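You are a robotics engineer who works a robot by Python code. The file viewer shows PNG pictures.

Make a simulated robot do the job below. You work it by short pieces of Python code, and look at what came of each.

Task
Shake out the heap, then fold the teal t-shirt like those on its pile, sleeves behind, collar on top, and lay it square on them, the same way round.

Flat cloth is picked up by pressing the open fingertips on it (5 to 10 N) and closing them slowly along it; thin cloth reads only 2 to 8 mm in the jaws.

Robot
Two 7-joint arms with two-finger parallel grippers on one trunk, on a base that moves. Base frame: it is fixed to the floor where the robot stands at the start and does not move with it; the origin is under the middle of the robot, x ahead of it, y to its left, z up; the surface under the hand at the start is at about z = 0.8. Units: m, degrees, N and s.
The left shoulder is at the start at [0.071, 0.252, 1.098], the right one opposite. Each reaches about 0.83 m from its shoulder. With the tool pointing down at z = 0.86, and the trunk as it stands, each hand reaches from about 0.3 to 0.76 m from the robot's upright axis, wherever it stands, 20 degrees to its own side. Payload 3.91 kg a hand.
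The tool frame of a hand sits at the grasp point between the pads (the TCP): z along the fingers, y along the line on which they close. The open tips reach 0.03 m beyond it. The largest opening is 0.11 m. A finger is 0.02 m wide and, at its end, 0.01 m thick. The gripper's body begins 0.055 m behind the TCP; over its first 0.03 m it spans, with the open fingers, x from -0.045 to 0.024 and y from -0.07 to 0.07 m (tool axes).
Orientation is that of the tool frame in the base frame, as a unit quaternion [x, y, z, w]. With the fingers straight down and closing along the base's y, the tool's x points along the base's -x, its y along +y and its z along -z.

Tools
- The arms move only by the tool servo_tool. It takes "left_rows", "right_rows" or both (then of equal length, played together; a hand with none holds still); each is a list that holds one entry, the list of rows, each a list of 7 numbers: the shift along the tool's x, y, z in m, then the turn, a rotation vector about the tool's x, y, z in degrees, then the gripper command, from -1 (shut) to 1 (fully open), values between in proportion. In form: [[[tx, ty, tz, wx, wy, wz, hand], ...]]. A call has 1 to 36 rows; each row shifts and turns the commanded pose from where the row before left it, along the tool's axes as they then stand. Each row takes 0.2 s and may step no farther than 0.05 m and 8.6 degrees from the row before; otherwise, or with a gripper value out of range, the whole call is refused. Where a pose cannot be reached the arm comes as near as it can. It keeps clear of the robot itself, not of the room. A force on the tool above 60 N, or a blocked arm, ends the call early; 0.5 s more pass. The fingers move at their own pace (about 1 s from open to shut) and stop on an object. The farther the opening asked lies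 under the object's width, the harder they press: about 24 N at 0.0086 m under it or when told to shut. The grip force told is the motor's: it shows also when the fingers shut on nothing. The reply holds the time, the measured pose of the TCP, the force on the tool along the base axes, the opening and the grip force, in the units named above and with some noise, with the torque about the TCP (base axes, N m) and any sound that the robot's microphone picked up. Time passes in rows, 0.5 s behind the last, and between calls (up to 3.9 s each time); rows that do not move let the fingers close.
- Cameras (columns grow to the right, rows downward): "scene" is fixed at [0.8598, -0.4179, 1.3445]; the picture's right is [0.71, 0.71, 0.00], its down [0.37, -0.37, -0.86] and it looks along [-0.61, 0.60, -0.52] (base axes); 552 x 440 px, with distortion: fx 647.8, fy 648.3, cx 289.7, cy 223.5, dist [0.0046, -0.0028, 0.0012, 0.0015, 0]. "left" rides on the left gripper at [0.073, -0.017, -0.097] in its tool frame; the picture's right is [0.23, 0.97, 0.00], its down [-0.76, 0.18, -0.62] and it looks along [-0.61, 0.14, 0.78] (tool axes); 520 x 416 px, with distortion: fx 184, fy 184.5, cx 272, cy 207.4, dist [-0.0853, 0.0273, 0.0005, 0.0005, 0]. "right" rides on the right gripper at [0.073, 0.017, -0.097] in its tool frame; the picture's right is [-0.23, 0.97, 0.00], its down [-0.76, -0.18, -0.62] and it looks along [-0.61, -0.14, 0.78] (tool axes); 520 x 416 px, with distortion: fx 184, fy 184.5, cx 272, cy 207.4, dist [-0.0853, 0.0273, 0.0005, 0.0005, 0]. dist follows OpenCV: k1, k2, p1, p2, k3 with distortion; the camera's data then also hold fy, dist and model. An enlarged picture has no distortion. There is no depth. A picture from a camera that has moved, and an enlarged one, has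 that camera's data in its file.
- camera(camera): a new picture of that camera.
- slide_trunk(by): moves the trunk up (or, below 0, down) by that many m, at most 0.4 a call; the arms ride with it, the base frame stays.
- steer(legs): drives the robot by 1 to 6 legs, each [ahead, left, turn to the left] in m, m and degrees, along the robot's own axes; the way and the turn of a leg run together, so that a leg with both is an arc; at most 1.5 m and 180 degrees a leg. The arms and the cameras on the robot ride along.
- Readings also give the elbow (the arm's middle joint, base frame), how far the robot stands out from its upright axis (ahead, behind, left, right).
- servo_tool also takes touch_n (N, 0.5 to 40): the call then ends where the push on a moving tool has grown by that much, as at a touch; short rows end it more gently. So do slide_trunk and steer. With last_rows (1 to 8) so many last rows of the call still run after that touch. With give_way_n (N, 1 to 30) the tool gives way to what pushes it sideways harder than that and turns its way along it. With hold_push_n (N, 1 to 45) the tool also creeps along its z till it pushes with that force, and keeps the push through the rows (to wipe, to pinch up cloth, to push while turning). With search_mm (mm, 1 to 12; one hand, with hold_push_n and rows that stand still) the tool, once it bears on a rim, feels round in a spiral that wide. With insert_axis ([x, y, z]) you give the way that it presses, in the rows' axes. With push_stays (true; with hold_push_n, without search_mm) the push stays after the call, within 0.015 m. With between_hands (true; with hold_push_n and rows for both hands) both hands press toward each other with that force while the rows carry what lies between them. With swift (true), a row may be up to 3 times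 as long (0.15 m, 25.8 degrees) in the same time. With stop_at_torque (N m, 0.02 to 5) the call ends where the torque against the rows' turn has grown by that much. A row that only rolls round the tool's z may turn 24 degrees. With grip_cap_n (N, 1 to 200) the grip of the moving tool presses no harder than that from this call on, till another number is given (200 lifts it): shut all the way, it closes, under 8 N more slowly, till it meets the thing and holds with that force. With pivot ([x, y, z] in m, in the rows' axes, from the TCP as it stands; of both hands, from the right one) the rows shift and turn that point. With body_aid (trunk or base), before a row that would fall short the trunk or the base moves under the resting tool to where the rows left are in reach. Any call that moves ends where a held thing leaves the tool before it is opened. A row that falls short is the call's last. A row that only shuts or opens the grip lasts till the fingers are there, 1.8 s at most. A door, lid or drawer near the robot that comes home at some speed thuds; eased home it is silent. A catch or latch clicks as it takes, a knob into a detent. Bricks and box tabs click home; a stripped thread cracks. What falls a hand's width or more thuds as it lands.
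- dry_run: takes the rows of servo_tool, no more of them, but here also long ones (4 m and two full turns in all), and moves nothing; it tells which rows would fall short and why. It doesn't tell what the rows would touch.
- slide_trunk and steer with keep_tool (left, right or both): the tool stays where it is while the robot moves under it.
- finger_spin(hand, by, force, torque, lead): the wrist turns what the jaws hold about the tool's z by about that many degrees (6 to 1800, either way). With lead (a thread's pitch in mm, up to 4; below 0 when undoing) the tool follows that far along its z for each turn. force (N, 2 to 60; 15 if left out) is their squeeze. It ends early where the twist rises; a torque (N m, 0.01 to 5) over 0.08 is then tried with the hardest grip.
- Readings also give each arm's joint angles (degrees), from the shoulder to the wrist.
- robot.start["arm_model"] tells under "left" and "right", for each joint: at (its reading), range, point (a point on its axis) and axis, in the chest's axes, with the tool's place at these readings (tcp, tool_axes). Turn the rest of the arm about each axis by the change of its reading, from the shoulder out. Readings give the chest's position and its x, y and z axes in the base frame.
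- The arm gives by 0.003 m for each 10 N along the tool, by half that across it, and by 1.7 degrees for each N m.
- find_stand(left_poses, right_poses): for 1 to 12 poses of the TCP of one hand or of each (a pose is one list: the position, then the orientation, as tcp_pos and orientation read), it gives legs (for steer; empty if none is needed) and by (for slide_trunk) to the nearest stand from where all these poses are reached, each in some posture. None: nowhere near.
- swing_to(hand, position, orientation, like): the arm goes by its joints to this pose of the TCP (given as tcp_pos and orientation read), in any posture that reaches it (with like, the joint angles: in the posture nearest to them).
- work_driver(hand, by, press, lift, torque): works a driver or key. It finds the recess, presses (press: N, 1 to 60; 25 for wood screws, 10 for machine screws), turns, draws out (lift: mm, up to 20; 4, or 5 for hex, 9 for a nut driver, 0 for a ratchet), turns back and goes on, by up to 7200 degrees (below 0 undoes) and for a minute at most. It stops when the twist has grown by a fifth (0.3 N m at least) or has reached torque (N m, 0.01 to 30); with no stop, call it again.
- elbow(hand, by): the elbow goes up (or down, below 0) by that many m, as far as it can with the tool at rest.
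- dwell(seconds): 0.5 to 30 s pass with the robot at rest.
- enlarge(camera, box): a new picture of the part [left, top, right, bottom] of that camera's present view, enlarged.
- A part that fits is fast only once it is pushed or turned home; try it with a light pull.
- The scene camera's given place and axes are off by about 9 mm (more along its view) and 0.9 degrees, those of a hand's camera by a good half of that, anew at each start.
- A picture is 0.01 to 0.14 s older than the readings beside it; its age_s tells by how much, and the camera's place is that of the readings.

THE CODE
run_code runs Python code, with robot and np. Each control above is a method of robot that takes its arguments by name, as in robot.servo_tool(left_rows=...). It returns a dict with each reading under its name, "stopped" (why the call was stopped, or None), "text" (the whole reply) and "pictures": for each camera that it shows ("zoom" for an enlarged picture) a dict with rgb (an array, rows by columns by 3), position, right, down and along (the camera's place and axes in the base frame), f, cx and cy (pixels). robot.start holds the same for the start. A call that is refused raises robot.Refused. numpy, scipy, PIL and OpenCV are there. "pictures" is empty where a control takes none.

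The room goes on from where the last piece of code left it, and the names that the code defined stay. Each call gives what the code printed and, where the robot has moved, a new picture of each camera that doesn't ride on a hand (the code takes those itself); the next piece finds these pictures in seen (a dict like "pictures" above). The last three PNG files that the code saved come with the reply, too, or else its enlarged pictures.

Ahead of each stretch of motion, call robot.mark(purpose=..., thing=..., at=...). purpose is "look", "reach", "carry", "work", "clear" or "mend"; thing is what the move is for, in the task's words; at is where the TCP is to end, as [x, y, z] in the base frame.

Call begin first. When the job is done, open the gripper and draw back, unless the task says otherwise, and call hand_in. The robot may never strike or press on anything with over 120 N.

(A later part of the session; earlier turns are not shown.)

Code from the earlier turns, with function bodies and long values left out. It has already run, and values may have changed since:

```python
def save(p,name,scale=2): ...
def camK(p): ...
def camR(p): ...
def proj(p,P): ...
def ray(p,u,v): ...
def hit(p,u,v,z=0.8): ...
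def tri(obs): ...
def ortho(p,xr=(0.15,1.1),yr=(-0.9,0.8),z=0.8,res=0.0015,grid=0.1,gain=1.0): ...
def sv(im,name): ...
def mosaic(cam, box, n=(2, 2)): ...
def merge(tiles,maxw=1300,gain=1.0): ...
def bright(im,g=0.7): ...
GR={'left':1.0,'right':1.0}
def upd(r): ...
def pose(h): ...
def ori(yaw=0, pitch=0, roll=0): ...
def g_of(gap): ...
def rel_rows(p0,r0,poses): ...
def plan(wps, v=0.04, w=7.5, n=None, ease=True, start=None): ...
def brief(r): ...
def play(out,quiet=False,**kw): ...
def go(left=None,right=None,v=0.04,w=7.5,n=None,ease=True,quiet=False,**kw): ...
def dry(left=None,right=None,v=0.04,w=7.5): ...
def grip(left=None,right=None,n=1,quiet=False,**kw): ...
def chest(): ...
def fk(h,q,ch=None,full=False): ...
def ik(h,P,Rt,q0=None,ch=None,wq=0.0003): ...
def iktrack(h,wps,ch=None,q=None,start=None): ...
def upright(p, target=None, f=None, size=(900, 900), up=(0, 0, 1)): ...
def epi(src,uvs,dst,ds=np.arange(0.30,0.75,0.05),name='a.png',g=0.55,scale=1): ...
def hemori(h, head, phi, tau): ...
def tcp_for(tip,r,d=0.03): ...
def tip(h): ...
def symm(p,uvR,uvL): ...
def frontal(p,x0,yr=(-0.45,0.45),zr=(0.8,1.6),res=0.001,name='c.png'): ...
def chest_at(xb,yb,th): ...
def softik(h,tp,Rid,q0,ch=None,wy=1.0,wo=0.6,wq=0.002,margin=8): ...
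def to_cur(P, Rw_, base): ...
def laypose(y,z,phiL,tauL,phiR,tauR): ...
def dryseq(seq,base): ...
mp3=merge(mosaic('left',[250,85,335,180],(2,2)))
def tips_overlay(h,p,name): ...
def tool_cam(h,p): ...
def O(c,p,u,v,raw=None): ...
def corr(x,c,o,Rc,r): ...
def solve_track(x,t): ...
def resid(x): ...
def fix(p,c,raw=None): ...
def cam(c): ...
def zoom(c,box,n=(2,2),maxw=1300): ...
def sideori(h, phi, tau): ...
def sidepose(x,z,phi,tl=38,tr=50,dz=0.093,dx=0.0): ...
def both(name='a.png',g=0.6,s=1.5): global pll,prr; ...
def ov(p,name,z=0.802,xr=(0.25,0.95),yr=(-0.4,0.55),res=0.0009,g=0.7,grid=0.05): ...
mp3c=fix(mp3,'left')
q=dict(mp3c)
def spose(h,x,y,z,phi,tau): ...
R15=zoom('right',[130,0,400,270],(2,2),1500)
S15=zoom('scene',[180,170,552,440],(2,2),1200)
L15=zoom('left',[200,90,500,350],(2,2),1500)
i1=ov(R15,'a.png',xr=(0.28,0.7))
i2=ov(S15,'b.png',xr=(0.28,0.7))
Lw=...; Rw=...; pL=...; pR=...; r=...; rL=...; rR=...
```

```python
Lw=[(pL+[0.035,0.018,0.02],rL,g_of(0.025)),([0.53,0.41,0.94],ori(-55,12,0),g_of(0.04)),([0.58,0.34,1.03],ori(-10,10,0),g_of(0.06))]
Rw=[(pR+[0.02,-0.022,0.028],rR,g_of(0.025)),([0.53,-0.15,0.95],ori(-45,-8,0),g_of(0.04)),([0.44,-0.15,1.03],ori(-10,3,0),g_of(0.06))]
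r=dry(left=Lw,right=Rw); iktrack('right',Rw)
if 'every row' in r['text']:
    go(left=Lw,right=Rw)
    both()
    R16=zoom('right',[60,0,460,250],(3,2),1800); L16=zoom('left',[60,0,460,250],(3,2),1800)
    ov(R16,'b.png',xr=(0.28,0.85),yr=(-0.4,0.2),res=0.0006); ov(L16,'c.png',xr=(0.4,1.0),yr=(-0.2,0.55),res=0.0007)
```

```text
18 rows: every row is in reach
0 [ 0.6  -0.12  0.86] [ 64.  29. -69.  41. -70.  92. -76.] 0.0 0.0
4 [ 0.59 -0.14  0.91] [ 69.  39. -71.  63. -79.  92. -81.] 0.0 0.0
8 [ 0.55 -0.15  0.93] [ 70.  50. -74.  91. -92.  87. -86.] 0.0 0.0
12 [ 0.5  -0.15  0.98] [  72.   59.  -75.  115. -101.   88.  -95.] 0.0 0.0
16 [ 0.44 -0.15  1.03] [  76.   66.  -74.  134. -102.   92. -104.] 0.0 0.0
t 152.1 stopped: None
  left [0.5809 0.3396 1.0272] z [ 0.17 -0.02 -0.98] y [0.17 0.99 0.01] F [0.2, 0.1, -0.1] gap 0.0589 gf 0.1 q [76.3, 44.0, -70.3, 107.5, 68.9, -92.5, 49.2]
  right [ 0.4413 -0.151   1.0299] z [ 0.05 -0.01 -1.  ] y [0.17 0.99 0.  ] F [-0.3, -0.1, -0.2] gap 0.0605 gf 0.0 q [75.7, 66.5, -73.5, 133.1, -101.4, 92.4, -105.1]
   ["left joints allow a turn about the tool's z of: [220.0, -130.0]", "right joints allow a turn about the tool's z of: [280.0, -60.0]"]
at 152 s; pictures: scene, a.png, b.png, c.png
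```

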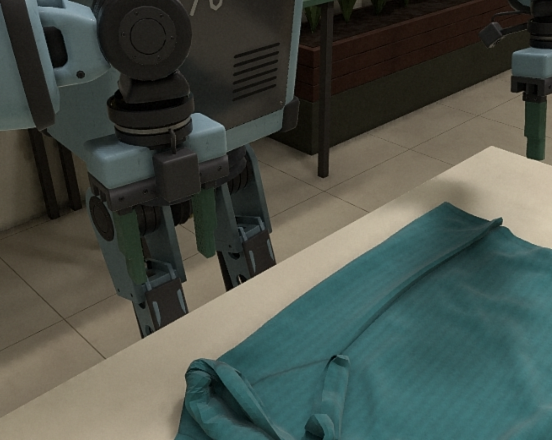

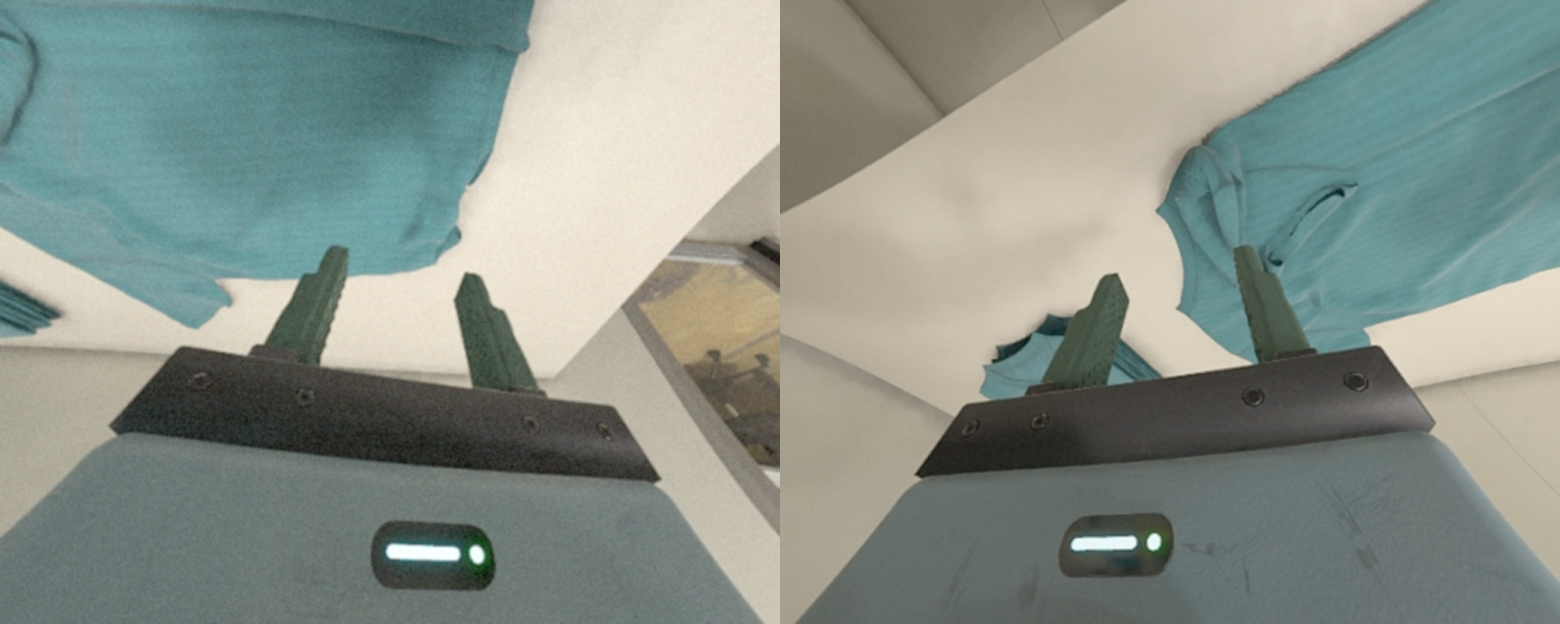

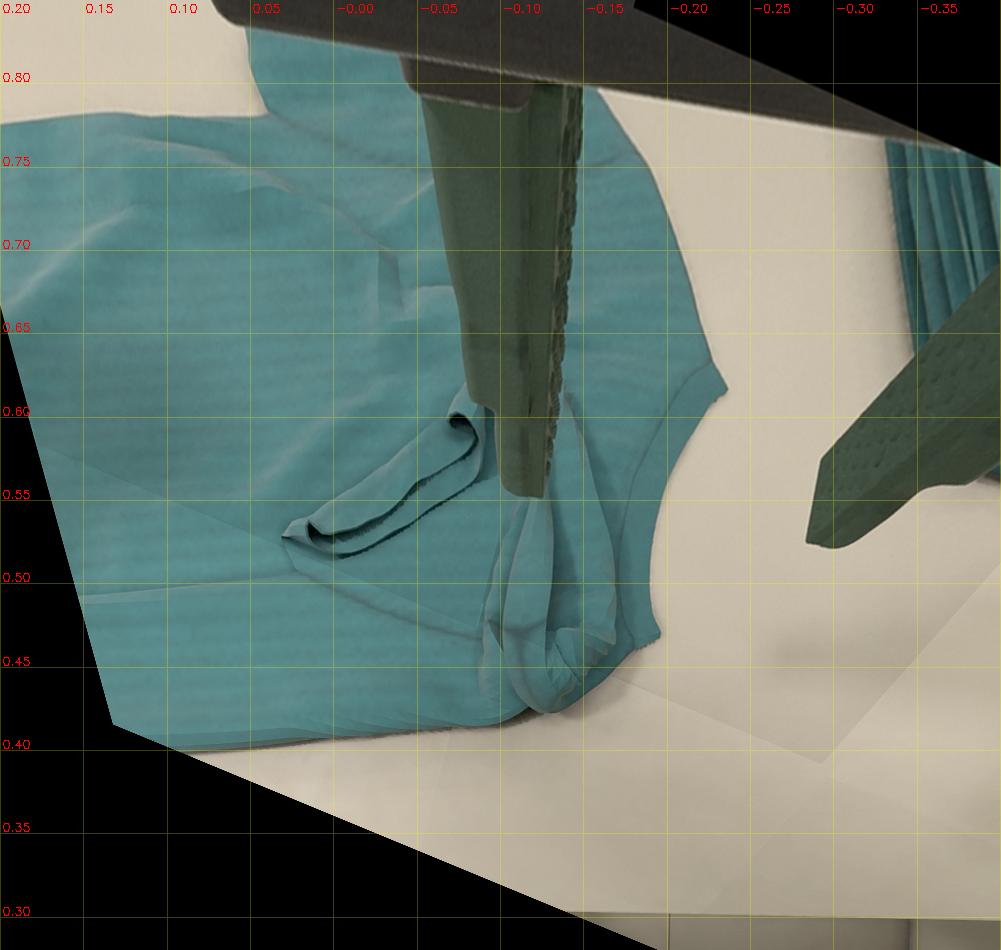

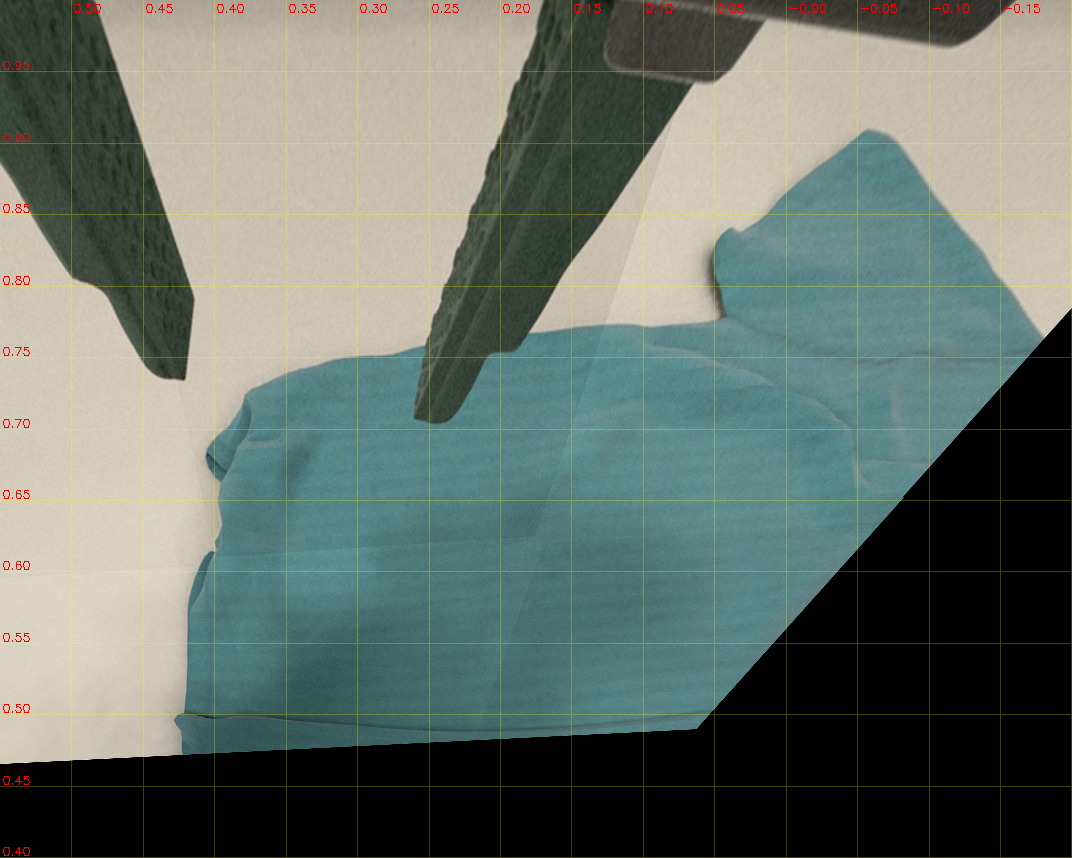

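```python
Rz=zoom('right',[235,70,395,220],(2,2)); sv(bright(Rz['rgb'],0.7),'a.png')
Sz=zoom('scene',[160,330,370,440],(2,1)); sv(bright(Sz['rgb'],0.6),'b.png')
Lz=zoom('left',[250,85,340,195],(2,2)); sv(bright(Lz['rgb'],0.7),'c.png')
```

```text
at 152 s; pictures: a.png, b.png, c.png
```

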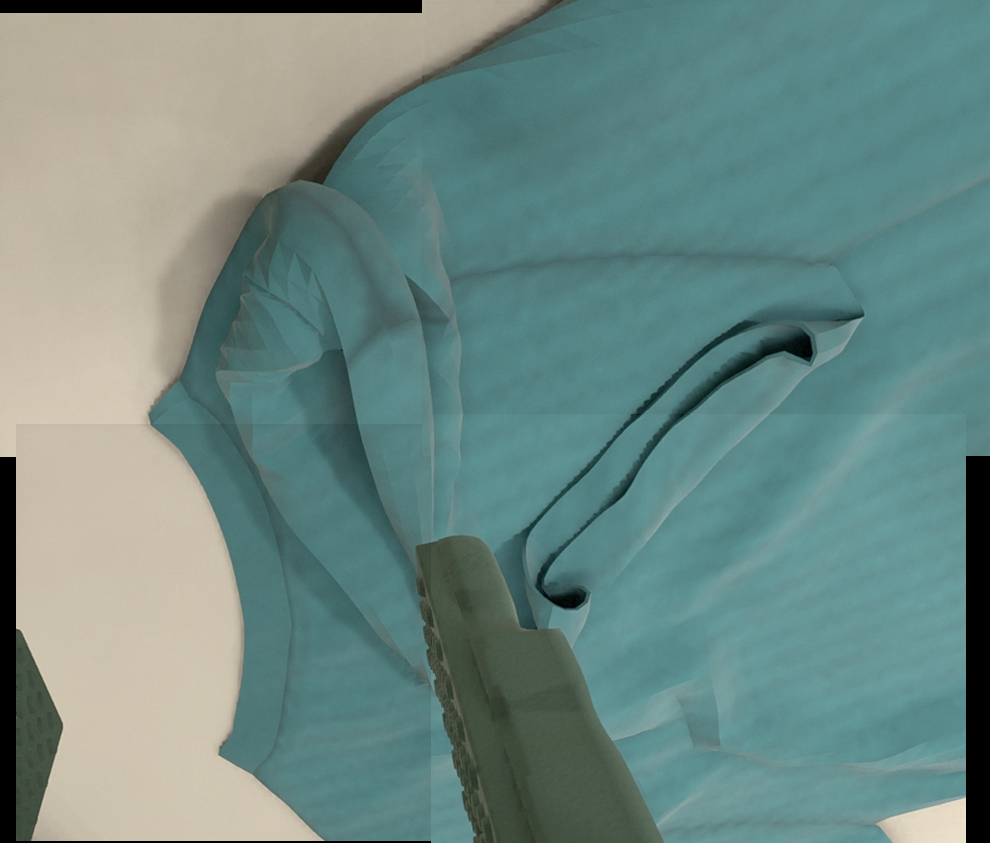

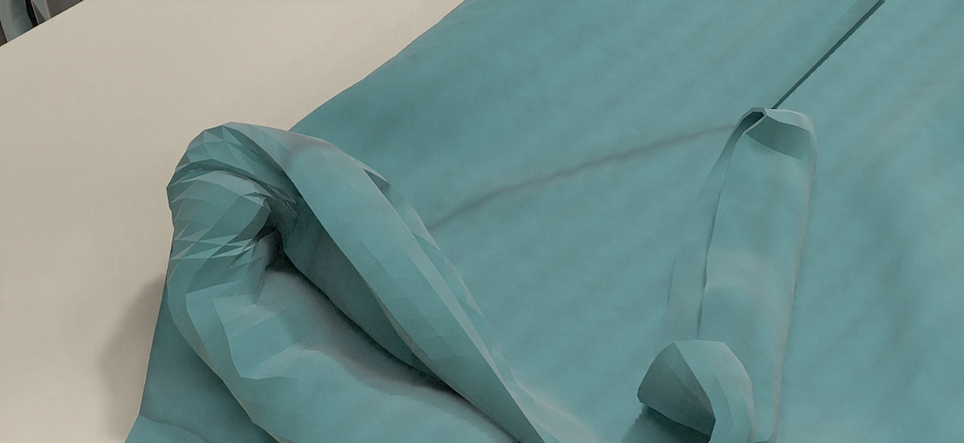

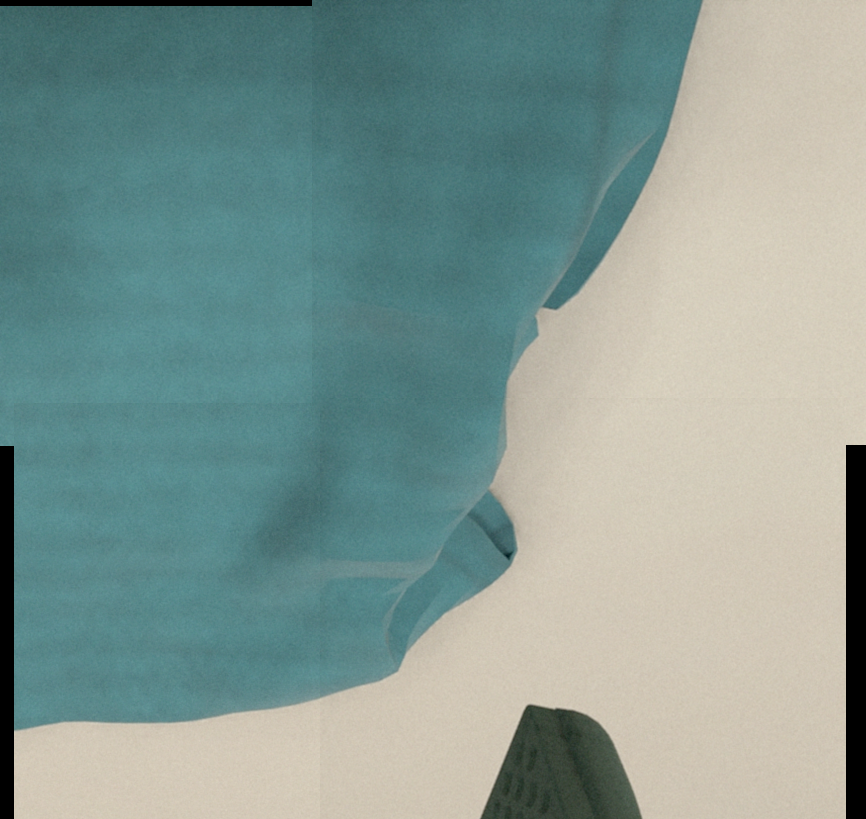

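```python
print('collar tip',tri([(Rz,150,415),(Sz,128,440)]),hit(Rz,150,415,0.80),hit(Rz,185,378,0.80),'roll',tri([(Rz,218,370),(Sz,243,376)]),'apex',tri([(Rz,300,182),(Sz,228,124)]))
oW=ori(-85,0,0)
tw=np.array([0.464,-0.183,0.812])
Rw=[([0.46,-0.19,0.90],ori(-70,0,0),-1),(tcp_for(tw,oW),oW,-1)]
r=dry(right=Rw)
if 'every row' in r['text']:
    robot.mark(purpose='mend',thing='teal t-shirt: pleat at the shoulder',at=list(tcp_for([0.464,-0.183,0.80],oW)))
    go(right=Rw,v=0.035)
    def touch(hands,d=0.03,n=3.0,step=0.004):
        k=int(np.ceil(d/step)); a={}
        for h in hands:
            v=pose(h)[1].inv().apply([0,0,-step]); a[h+'_rows']=[[[*v,0,0,0,GR[h]]]*k]
        r=upd(robot.servo_tool(**a,touch_n=n)); brief(r); print([np.round(tip(h),4) for h in hands]); return r
    touch(['right'],0.024)
    save(cam('right'),'a.png')
```

```text
collar tip (array([ 0.46431579, -0.18861482,  0.81876213]), [0.0027, 0.0027]) [ 0.46871869 -0.19554865  0.8       ] [ 0.46212312 -0.17903477  0.8       ] roll (array([ 0.463883  , -0.15817404,  0.81580269]), [0.0084, 0.0084]) apex (array([ 0.41779689, -0.11831774,  0.8489059 ]), [0.0043, 0.0043])
12 rows: every row is in reach
t 154.9 stopped: None
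  left [0.5807 0.3398 1.0272] z [ 0.17 -0.02 -0.98] y [0.17 0.98 0.01] F [0.2, 0.3, 0.1] gap 0.0589 gf 0.3 q [76.6, 44.1, -70.2, 107.8, 69.0, -92.6, 49.2]
  right [ 0.464  -0.1834  0.8414] z [-0.01  0.   -1.  ] y [ 1.    0.08 -0.01] F [-0.3, -0.1, -0.1] gap 0.0 gf 18.9 q [56.0, 60.9, -79.9, 111.1, -118.6, 72.9, -41.8]
   ["right joints allow a turn about the tool's z of: [220.0, -130.0]"]
t 156.2 stopped: stopped in row 4 (right hand): the force on the tool changed by as much as was asked; the commanded pose now lies on the row's line, as far along as the tool got
  left [0.5806 0.3399 1.0269] z [ 0.17 -0.02 -0.98] y [0.17 0.98 0.01] F [0.0, 0.2, 0.2] gap 0.0589 gf 0.1 q [76.4, 44.1, -70.3, 107.6, 68.9, -92.5, 49.1]
  right [ 0.4638 -0.1828  0.8345] z [-0.  0. -1.] y [ 1.    0.08 -0.  ] F [-0.4, -0.1, 1.4] gap 0.0 gf 19.3 q [56.5, 60.4, -81.8, 110.0, -118.9, 71.5, -41.7]
   ["right joints allow a turn about the tool's z of: [260.0, -130.0]", "stopped in row 4 (right hand): the force on the tool changed by as much as was asked; the commanded pose now lies on the row's line, as far along as the tool got"]
[array([ 0.4637, -0.1828,  0.8045])]
at 156 s; pictures: scene, a.png
```

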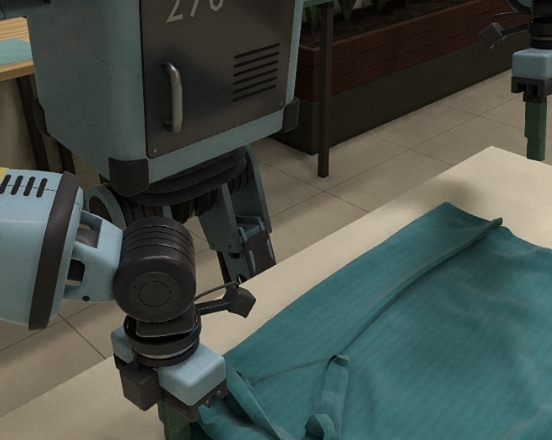

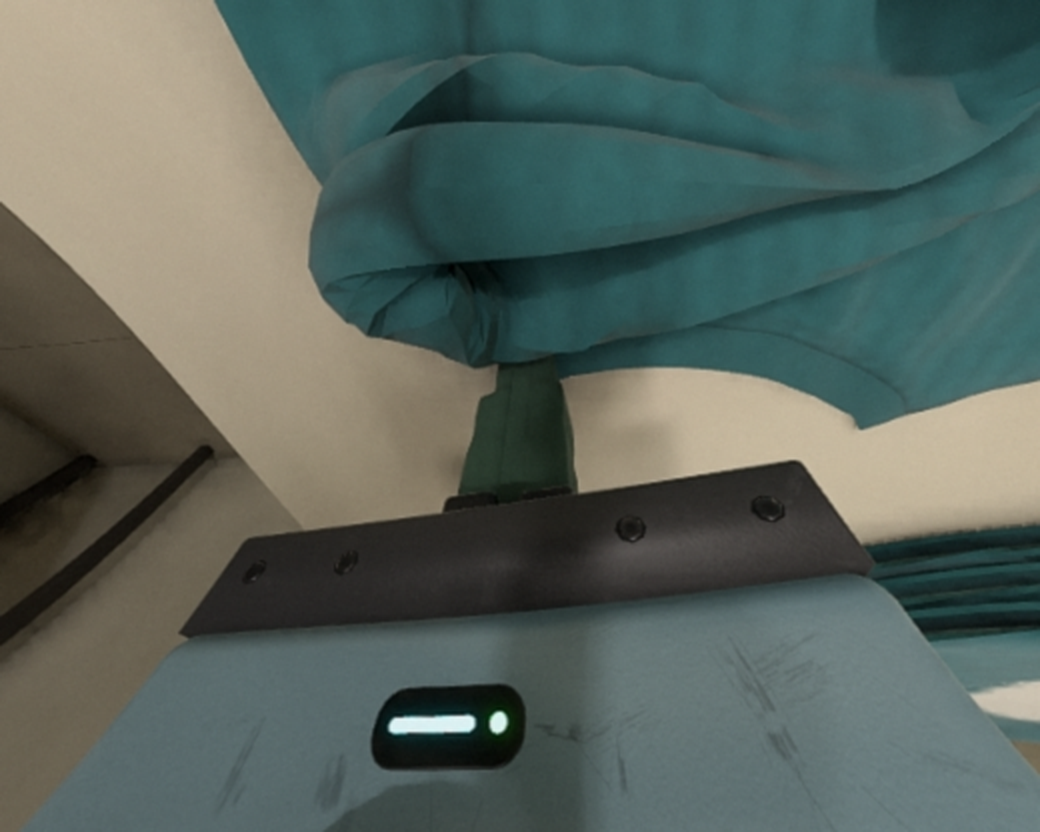

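```python
def stroke(h,d,n=6,push=3.0):
    v=pose(h)[1].inv().apply(np.array(d,float)/n)
    r=upd(robot.servo_tool(**{h+'_rows':[[[*v,0,0,0,GR[h]]]*n]},hold_push_n=push)); brief(r); print(np.round(tip(h),4)); return r
robot.mark(purpose='mend',thing='teal t-shirt: stroke the pleat out',at=list(pose('right')[0]+[-0.004,-0.048,0]))
stroke('right',[-0.004,-0.048,0],7)
save(cam('right'),'a.png')
```

```text
t 158.0 stopped: None
  left [0.5805 0.34   1.027 ] z [ 0.17 -0.02 -0.98] y [0.17 0.98 0.01] F [0.0, 0.1, -0.2] gap 0.0589 gf 0.0 q [76.4, 44.1, -70.3, 107.6, 68.9, -92.5, 49.1]
  right [ 0.4599 -0.2313  0.8341] z [-0.  0. -1.] y [ 1.    0.08 -0.  ] F [-0.1, 0.7, 3.1] gap 0.0 gf 18.7 q [55.5, 66.2, -81.1, 108.4, -116.1, 67.7, -48.7]
   ["right joints allow a turn about the tool's z of: [260.0, -120.0]"]
[ 0.4598 -0.2312  0.8041]
at 158 s; pictures: scene, a.png
```

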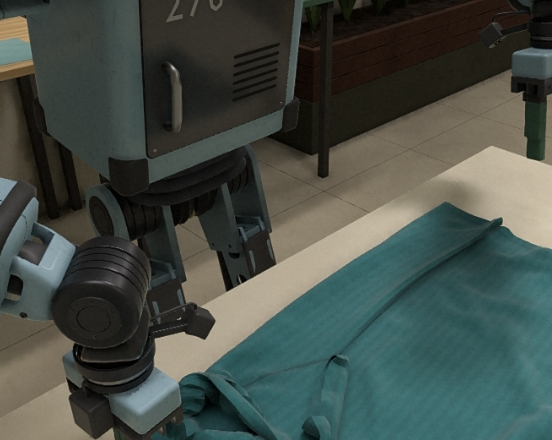

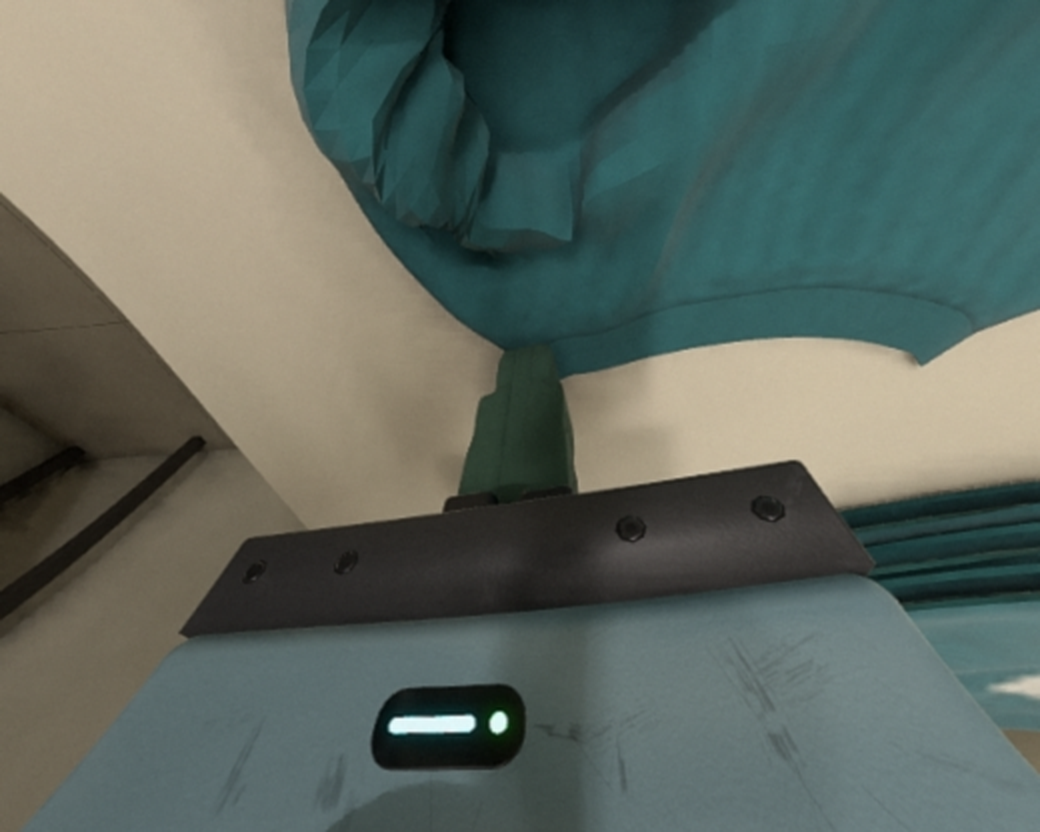

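```python
robot.mark(purpose='mend',thing='teal t-shirt: roll at the shoulder',at=[0.45,-0.17,0.93])
p_,r_=pose('right')
go(right=[(p_+[0,0,0.04],r_,-1),([0.45,-0.165,0.93],r_,g_of(0.05))],v=0.03)
R17=zoom('right',[120,0,460,250],(3,2),1400); sv(bright(R17['rgb'],0.7),'a.png')
ov(R17,'b.png',xr=(0.33,0.7),yr=(-0.3,0.05),res=0.0004,z=0.805)
Sz=zoom('scene',[130,330,370,440],(2,1)); sv(bright(Sz['rgb'],0.6),'c.png')
```

```text
t 160.0 stopped: None
  left [0.5806 0.3397 1.0272] z [ 0.17 -0.02 -0.98] y [0.17 0.98 0.01] F [-0.2, 0.1, -0.1] gap 0.0589 gf 0.0 q [76.4, 44.1, -70.3, 107.6, 68.9, -92.5, 49.1]
  right [ 0.45   -0.1647  0.9284] z [ 0.  0. -1.] y [1.   0.09 0.  ] F [-0.2, -0.1, -0.2] gap 0.0497 gf 0.1 q [62.3, 64.5, -76.0, 123.7, -112.4, 83.2, -36.1]
   ["right joints allow a turn about the tool's z of: [210.0, -140.0]"]
at 160 s; pictures: scene, a.png, b.png, c.png
```

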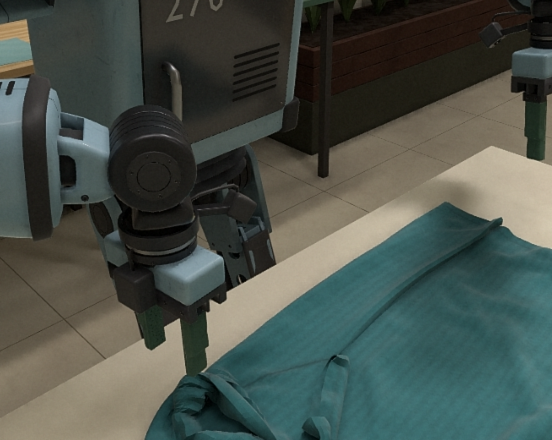

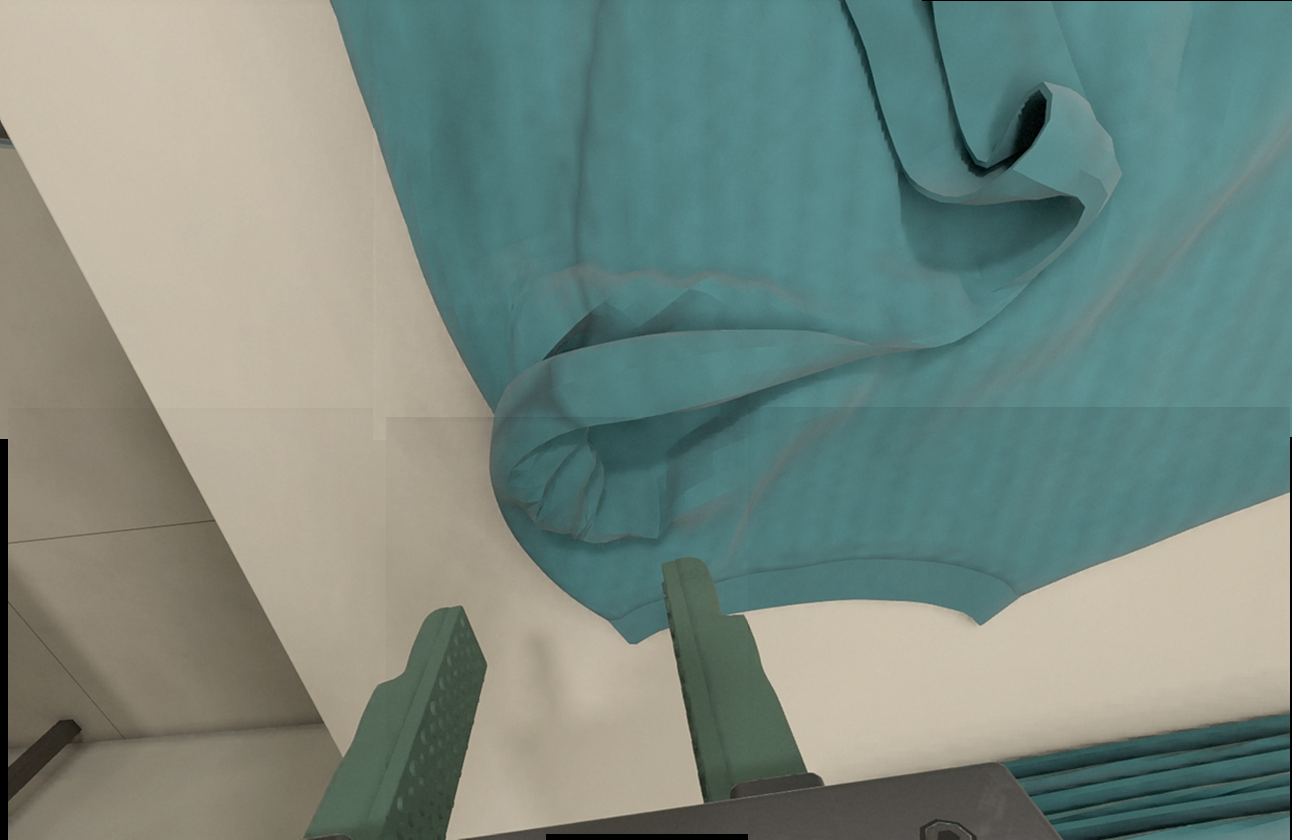

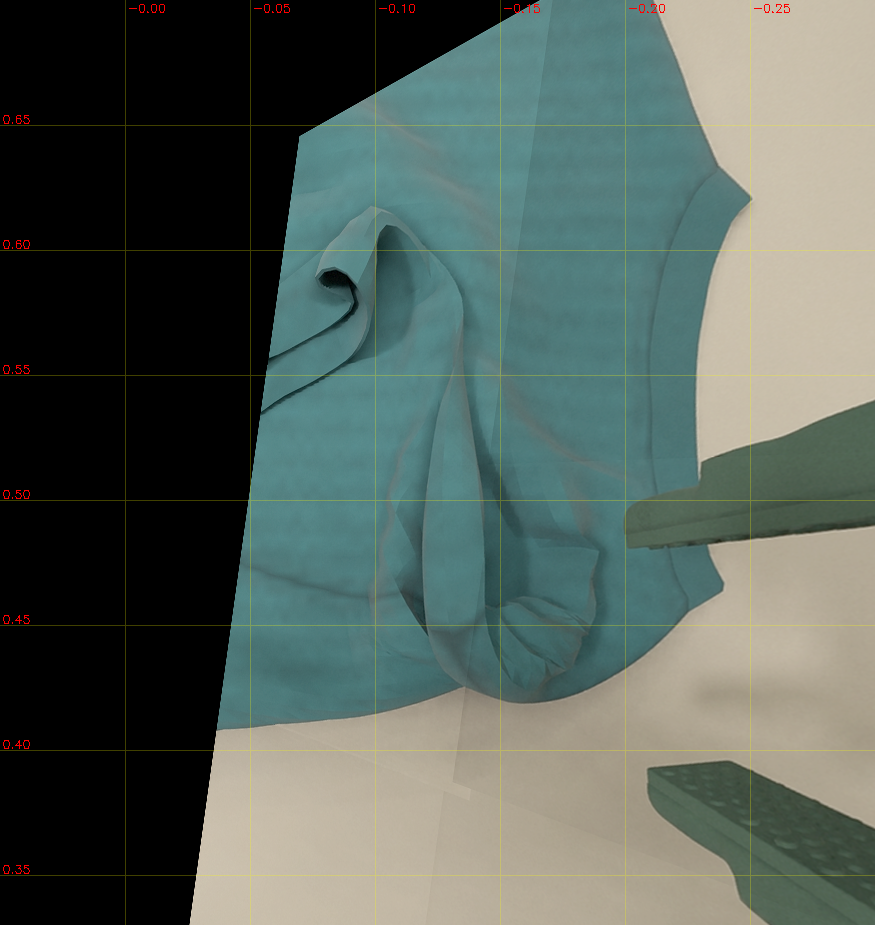

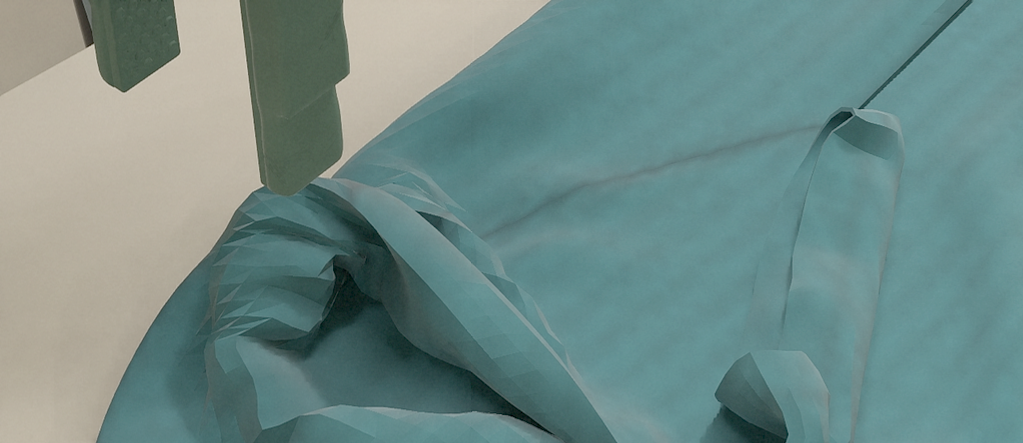

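```python
oW=pose('right')[1]
robot.mark(purpose='mend',thing='teal t-shirt: brush the shoulder edge flat',at=[0.462,-0.21,0.845])
go(right=[(tcp_for([0.468,-0.09,0.87],oW),oW,-1),(tcp_for([0.468,-0.088,0.816],oW),oW,-1)],v=0.03,quiet=True)
go(right=[(tcp_for([0.466,-0.16,0.815],oW),oW,-1),(tcp_for([0.462,-0.205,0.813],oW),oW,-1)],v=0.016)
save(cam('right'),'a.png')
```

```text
t 164.2 stopped: None
  left [0.5806 0.34   1.027 ] z [ 0.17 -0.02 -0.98] y [0.17 0.98 0.01] F [-0.2, 0.3, 0.3] gap 0.0589 gf 0.0 q [76.5, 44.1, -70.2, 107.7, 69.0, -92.6, 49.1]
  right [ 0.4621 -0.2052  0.8433] z [ 0.01 -0.   -1.  ] y [1.   0.08 0.01] F [0.0, 0.5, 0.2] gap 0.0 gf 18.6 q [55.9, 63.9, -80.2, 111.1, -118.0, 70.9, -44.3]
   ["right joints allow a turn about the tool's z of: [220.0, -130.0]"]
at 165 s; pictures: scene, a.png
```

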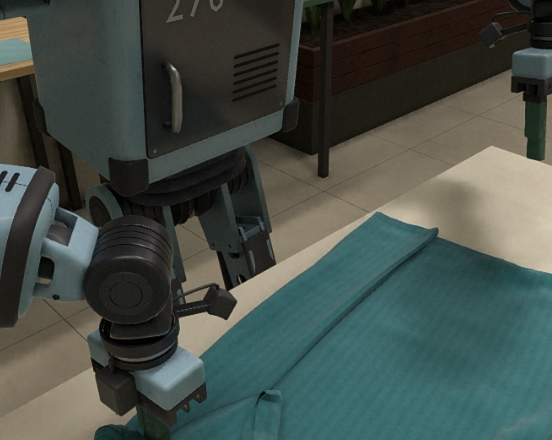

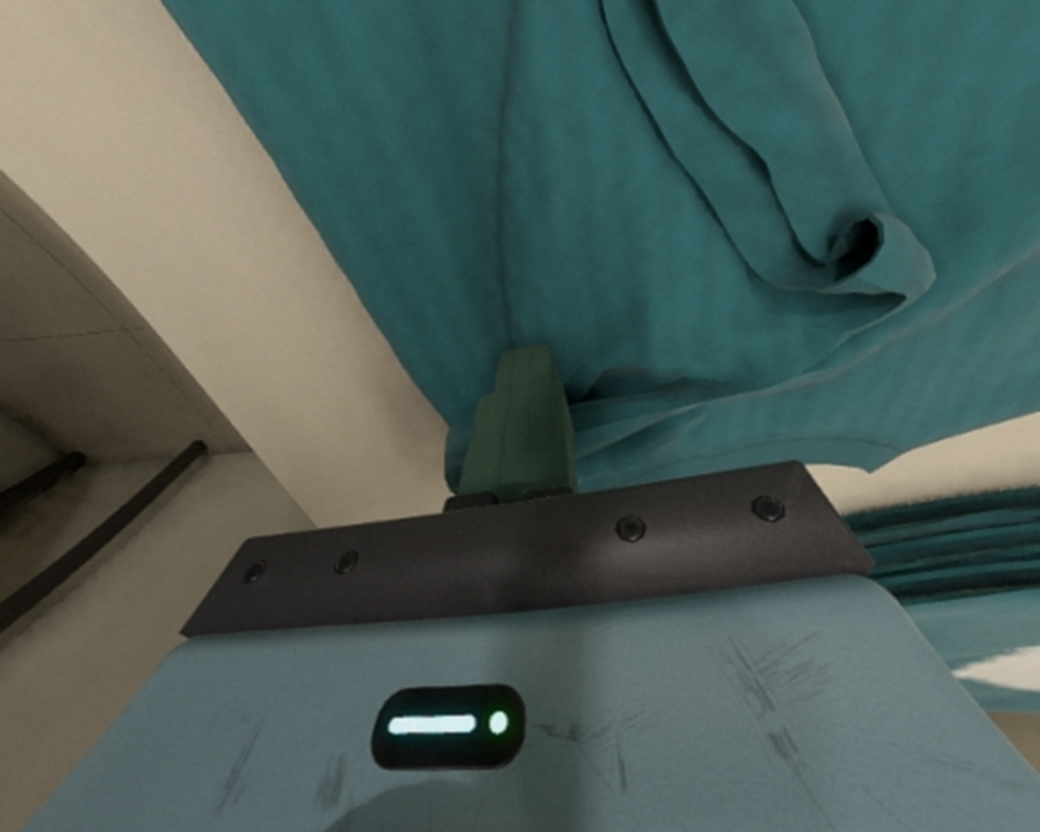

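```python
p_,r_=pose('right')
robot.mark(purpose='mend',thing='teal t-shirt: roll at the shoulder',at=[0.46,-0.24,0.95])
go(right=[(p_+[0,0.004,0.05],r_,-1),([0.46,-0.24,0.95],r_,g_of(0.06))],v=0.03)
R18=zoom('right',[100,0,520,260],(3,2),1400); sv(bright(R18['rgb'],0.7),'a.png')
ov(R18,'b.png',xr=(0.33,0.85),yr=(-0.45,-0.05),res=0.0005,z=0.805)
L18=zoom('left',[0,0,400,250],(3,2),1800); ov(L18,'c.png',xr=(0.4,1.0),yr=(-0.3,0.45),res=0.0007)
```

```text
t 166.2 stopped: None
  left [0.5806 0.3398 1.0269] z [ 0.17 -0.02 -0.98] y [0.17 0.98 0.01] F [0.2, 0.1, 0.2] gap 0.0589 gf 0.1 q [76.5, 44.1, -70.2, 107.7, 69.0, -92.6, 49.1]
  right [ 0.4598 -0.24    0.9503] z [ 0.   -0.01 -1.  ] y [1.   0.09 0.  ] F [-0.4, -0.1, -0.2] gap 0.0596 gf 0.1 q [63.4, 74.3, -73.1, 120.0, -106.2, 80.6, -49.1]
   ["right joints allow a turn about the tool's z of: [220.0, -120.0]"]
at 166 s; pictures: scene, a.png, b.png, c.png
```

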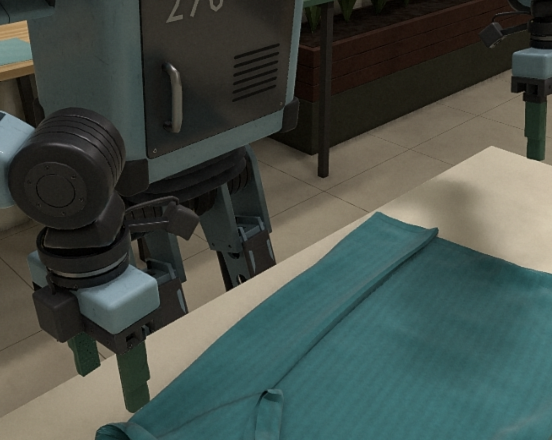

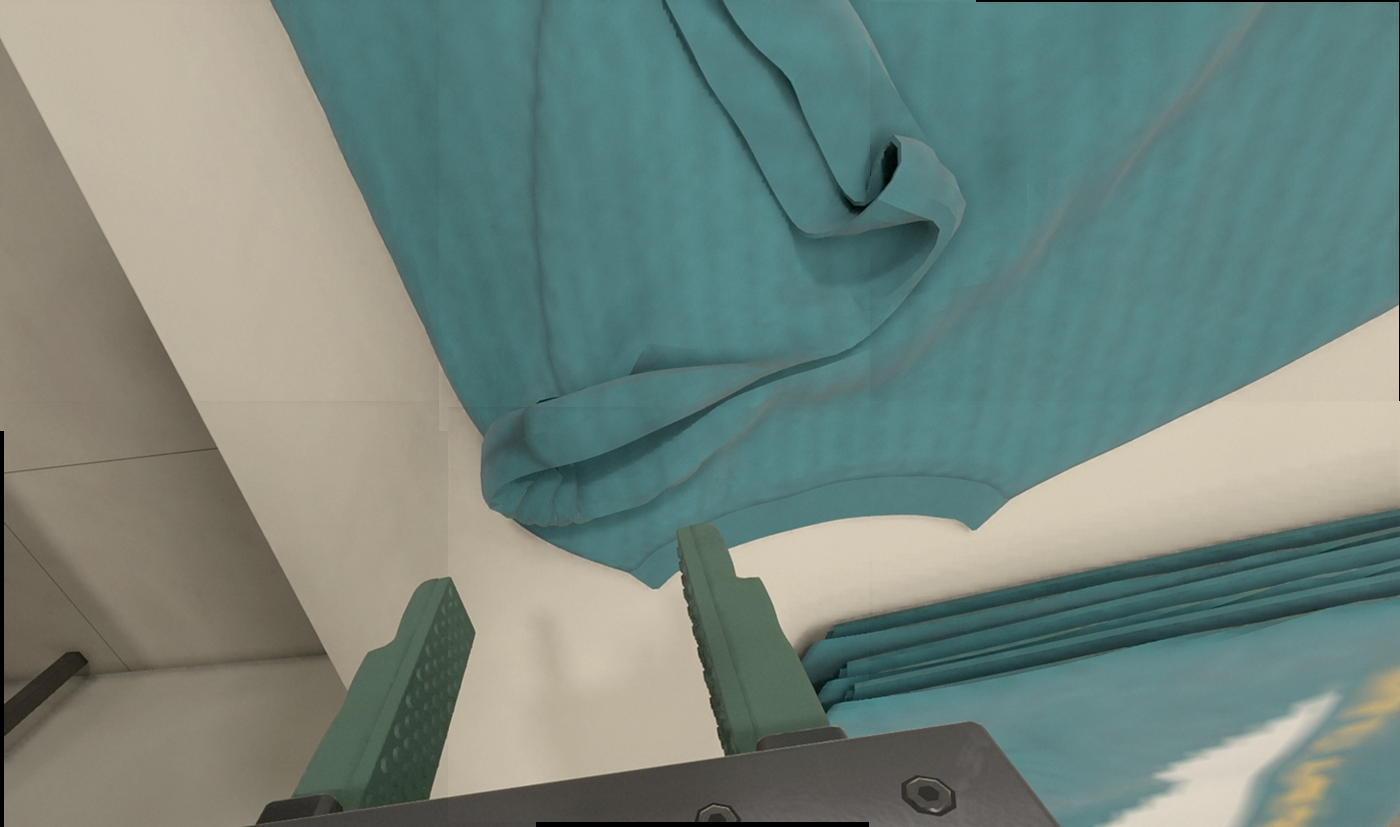

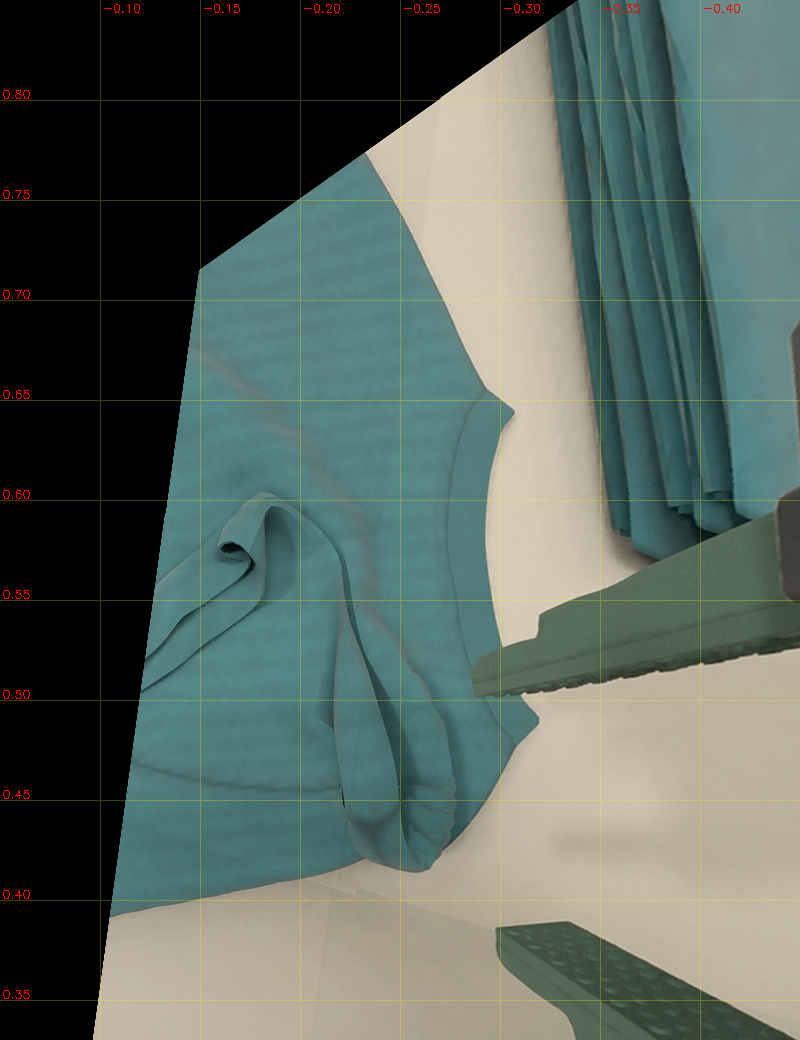

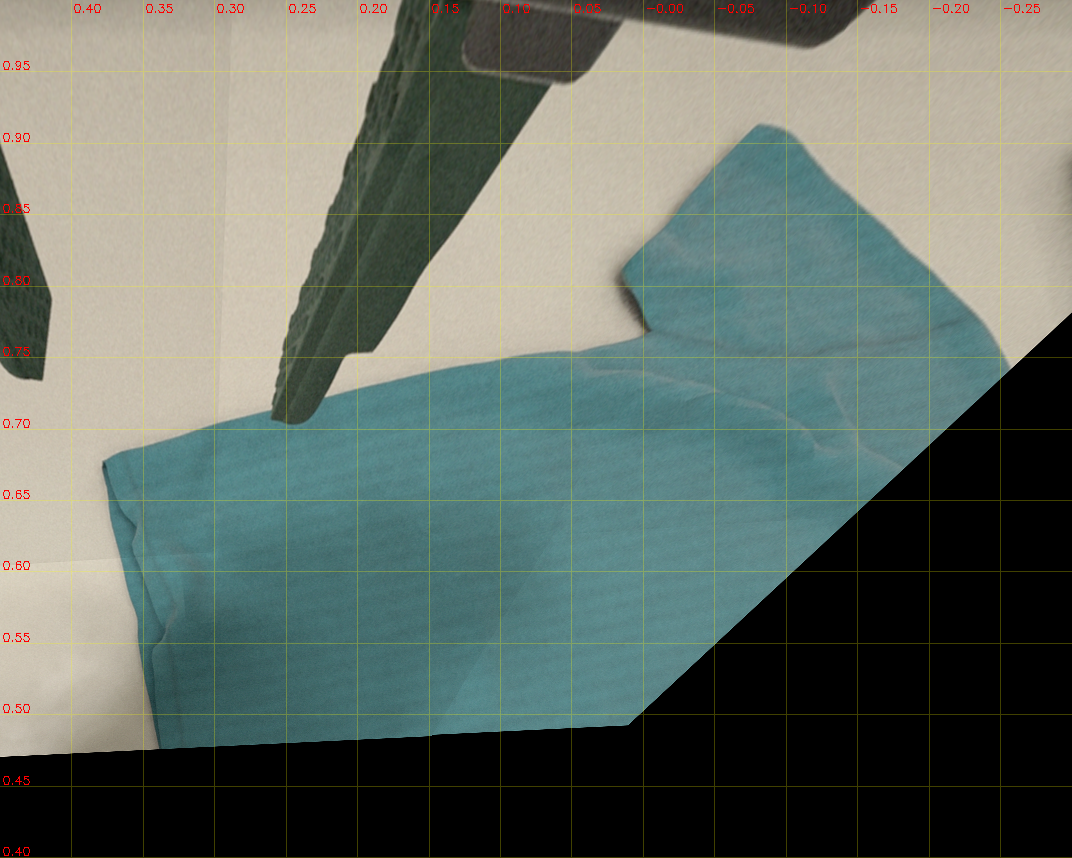

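```python
oW=pose('right')[1]; oH=ori(-25,0,0)
Lw=[(tcp_for([0.44,0.17,0.90],oH),oH,-1),(tcp_for([0.405,0.12,0.813],oH),oH,-1)]
Rw=[(tcp_for([0.457,-0.28,0.87],oW),oW,-1),(tcp_for([0.456,-0.2865,0.81],oW),oW,-1)]
r=dry(left=Lw,right=Rw)
if 'every row' in r['text']:
    robot.mark(purpose='mend',thing='teal t-shirt: hold it and stroke the shoulder out',at=list(Rw[-1][0]))
    go(left=Lw,right=Rw,v=0.035,quiet=True)
    v=oW.inv().apply(np.array([-0.022,-0.034,0])/6)
    still=[0,0,0,0,0,0,-1]
    r=upd(robot.servo_tool(left_rows=[[still]*10],right_rows=[[still]*4+[[*v,0,0,0,-1]]*6],hold_push_n=3.5)); brief(r); print(tip('left'),tip('right'))
    save(cam('right'),'a.png')
```

```text
11 rows: every row is in reach
t 171.6 stopped: None
  left [0.4047 0.1199 0.8347] z [ 0. -0. -1.] y [0.42 0.91 0.  ] F [0.3, -0.2, 3.7] gap 0.0 gf 17.8 q [58.7, 12.9, -90.9, 102.5, 50.6, -89.0, 65.3]
  right [ 0.4347 -0.3191  0.8338] z [ 0. -0. -1.] y [1.   0.09 0.  ] F [0.7, 0.1, 2.9] gap 0.0 gf 18.3 q [53.4, 77.1, -81.7, 105.8, -110.9, 59.5, -61.0]
   ["left joints allow a turn about the tool's z of: [260.0, -140.0]", "right joints allow a turn about the tool's z of: [230.0, -110.0]"]
[0.40481715 0.11987422 0.80470024] [ 0.43474421 -0.31914055  0.80380006]
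at 172 s; pictures: scene, a.png
```

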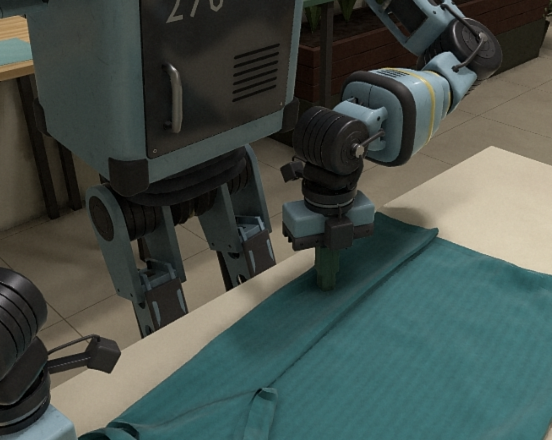

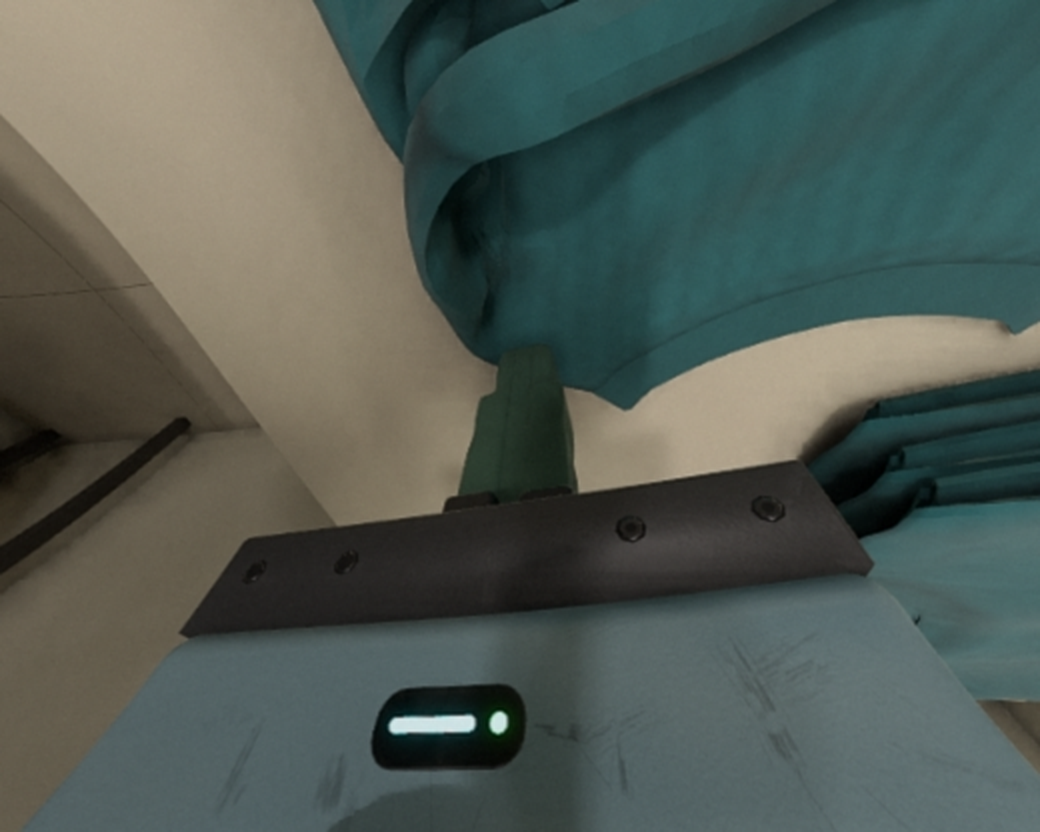

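```python
p_,r_=pose('right')
go(right=[(p_+[0,0.002,0.05],r_,-1),([0.455,-0.25,0.92],r_,-1)],v=0.03)
R19=zoom('right',[130,0,450,230],(3,2),1400); sv(bright(R19['rgb'],0.7),'a.png')
ov(R19,'b.png',xr=(0.35,0.7),yr=(-0.37,-0.1),res=0.0004,z=0.805)
Sz=zoom('scene',[50,360,300,440],(3,1)); sv(bright(Sz['rgb'],0.6),'c.png')
```

```text
t 173.4 stopped: None
  left [0.4047 0.1198 0.8348] z [ 0. -0. -1.] y [0.42 0.91 0.  ] F [0.0, 0.2, 3.2] gap 0.0 gf 17.6 q [58.7, 12.9, -90.9, 102.5, 50.6, -89.0, 65.4]
  right [ 0.4547 -0.2505  0.9184] z [ 0.   -0.01 -1.  ] y [ 1.    0.09 -0.  ] F [-0.1, 0.0, -0.3] gap 0.0 gf 18.2 q [60.3, 74.6, -75.0, 117.7, -108.9, 76.0, -50.6]
   ["right joints allow a turn about the tool's z of: [220.0, -120.0]"]
at 173 s; pictures: scene, a.png, b.png, c.png
```

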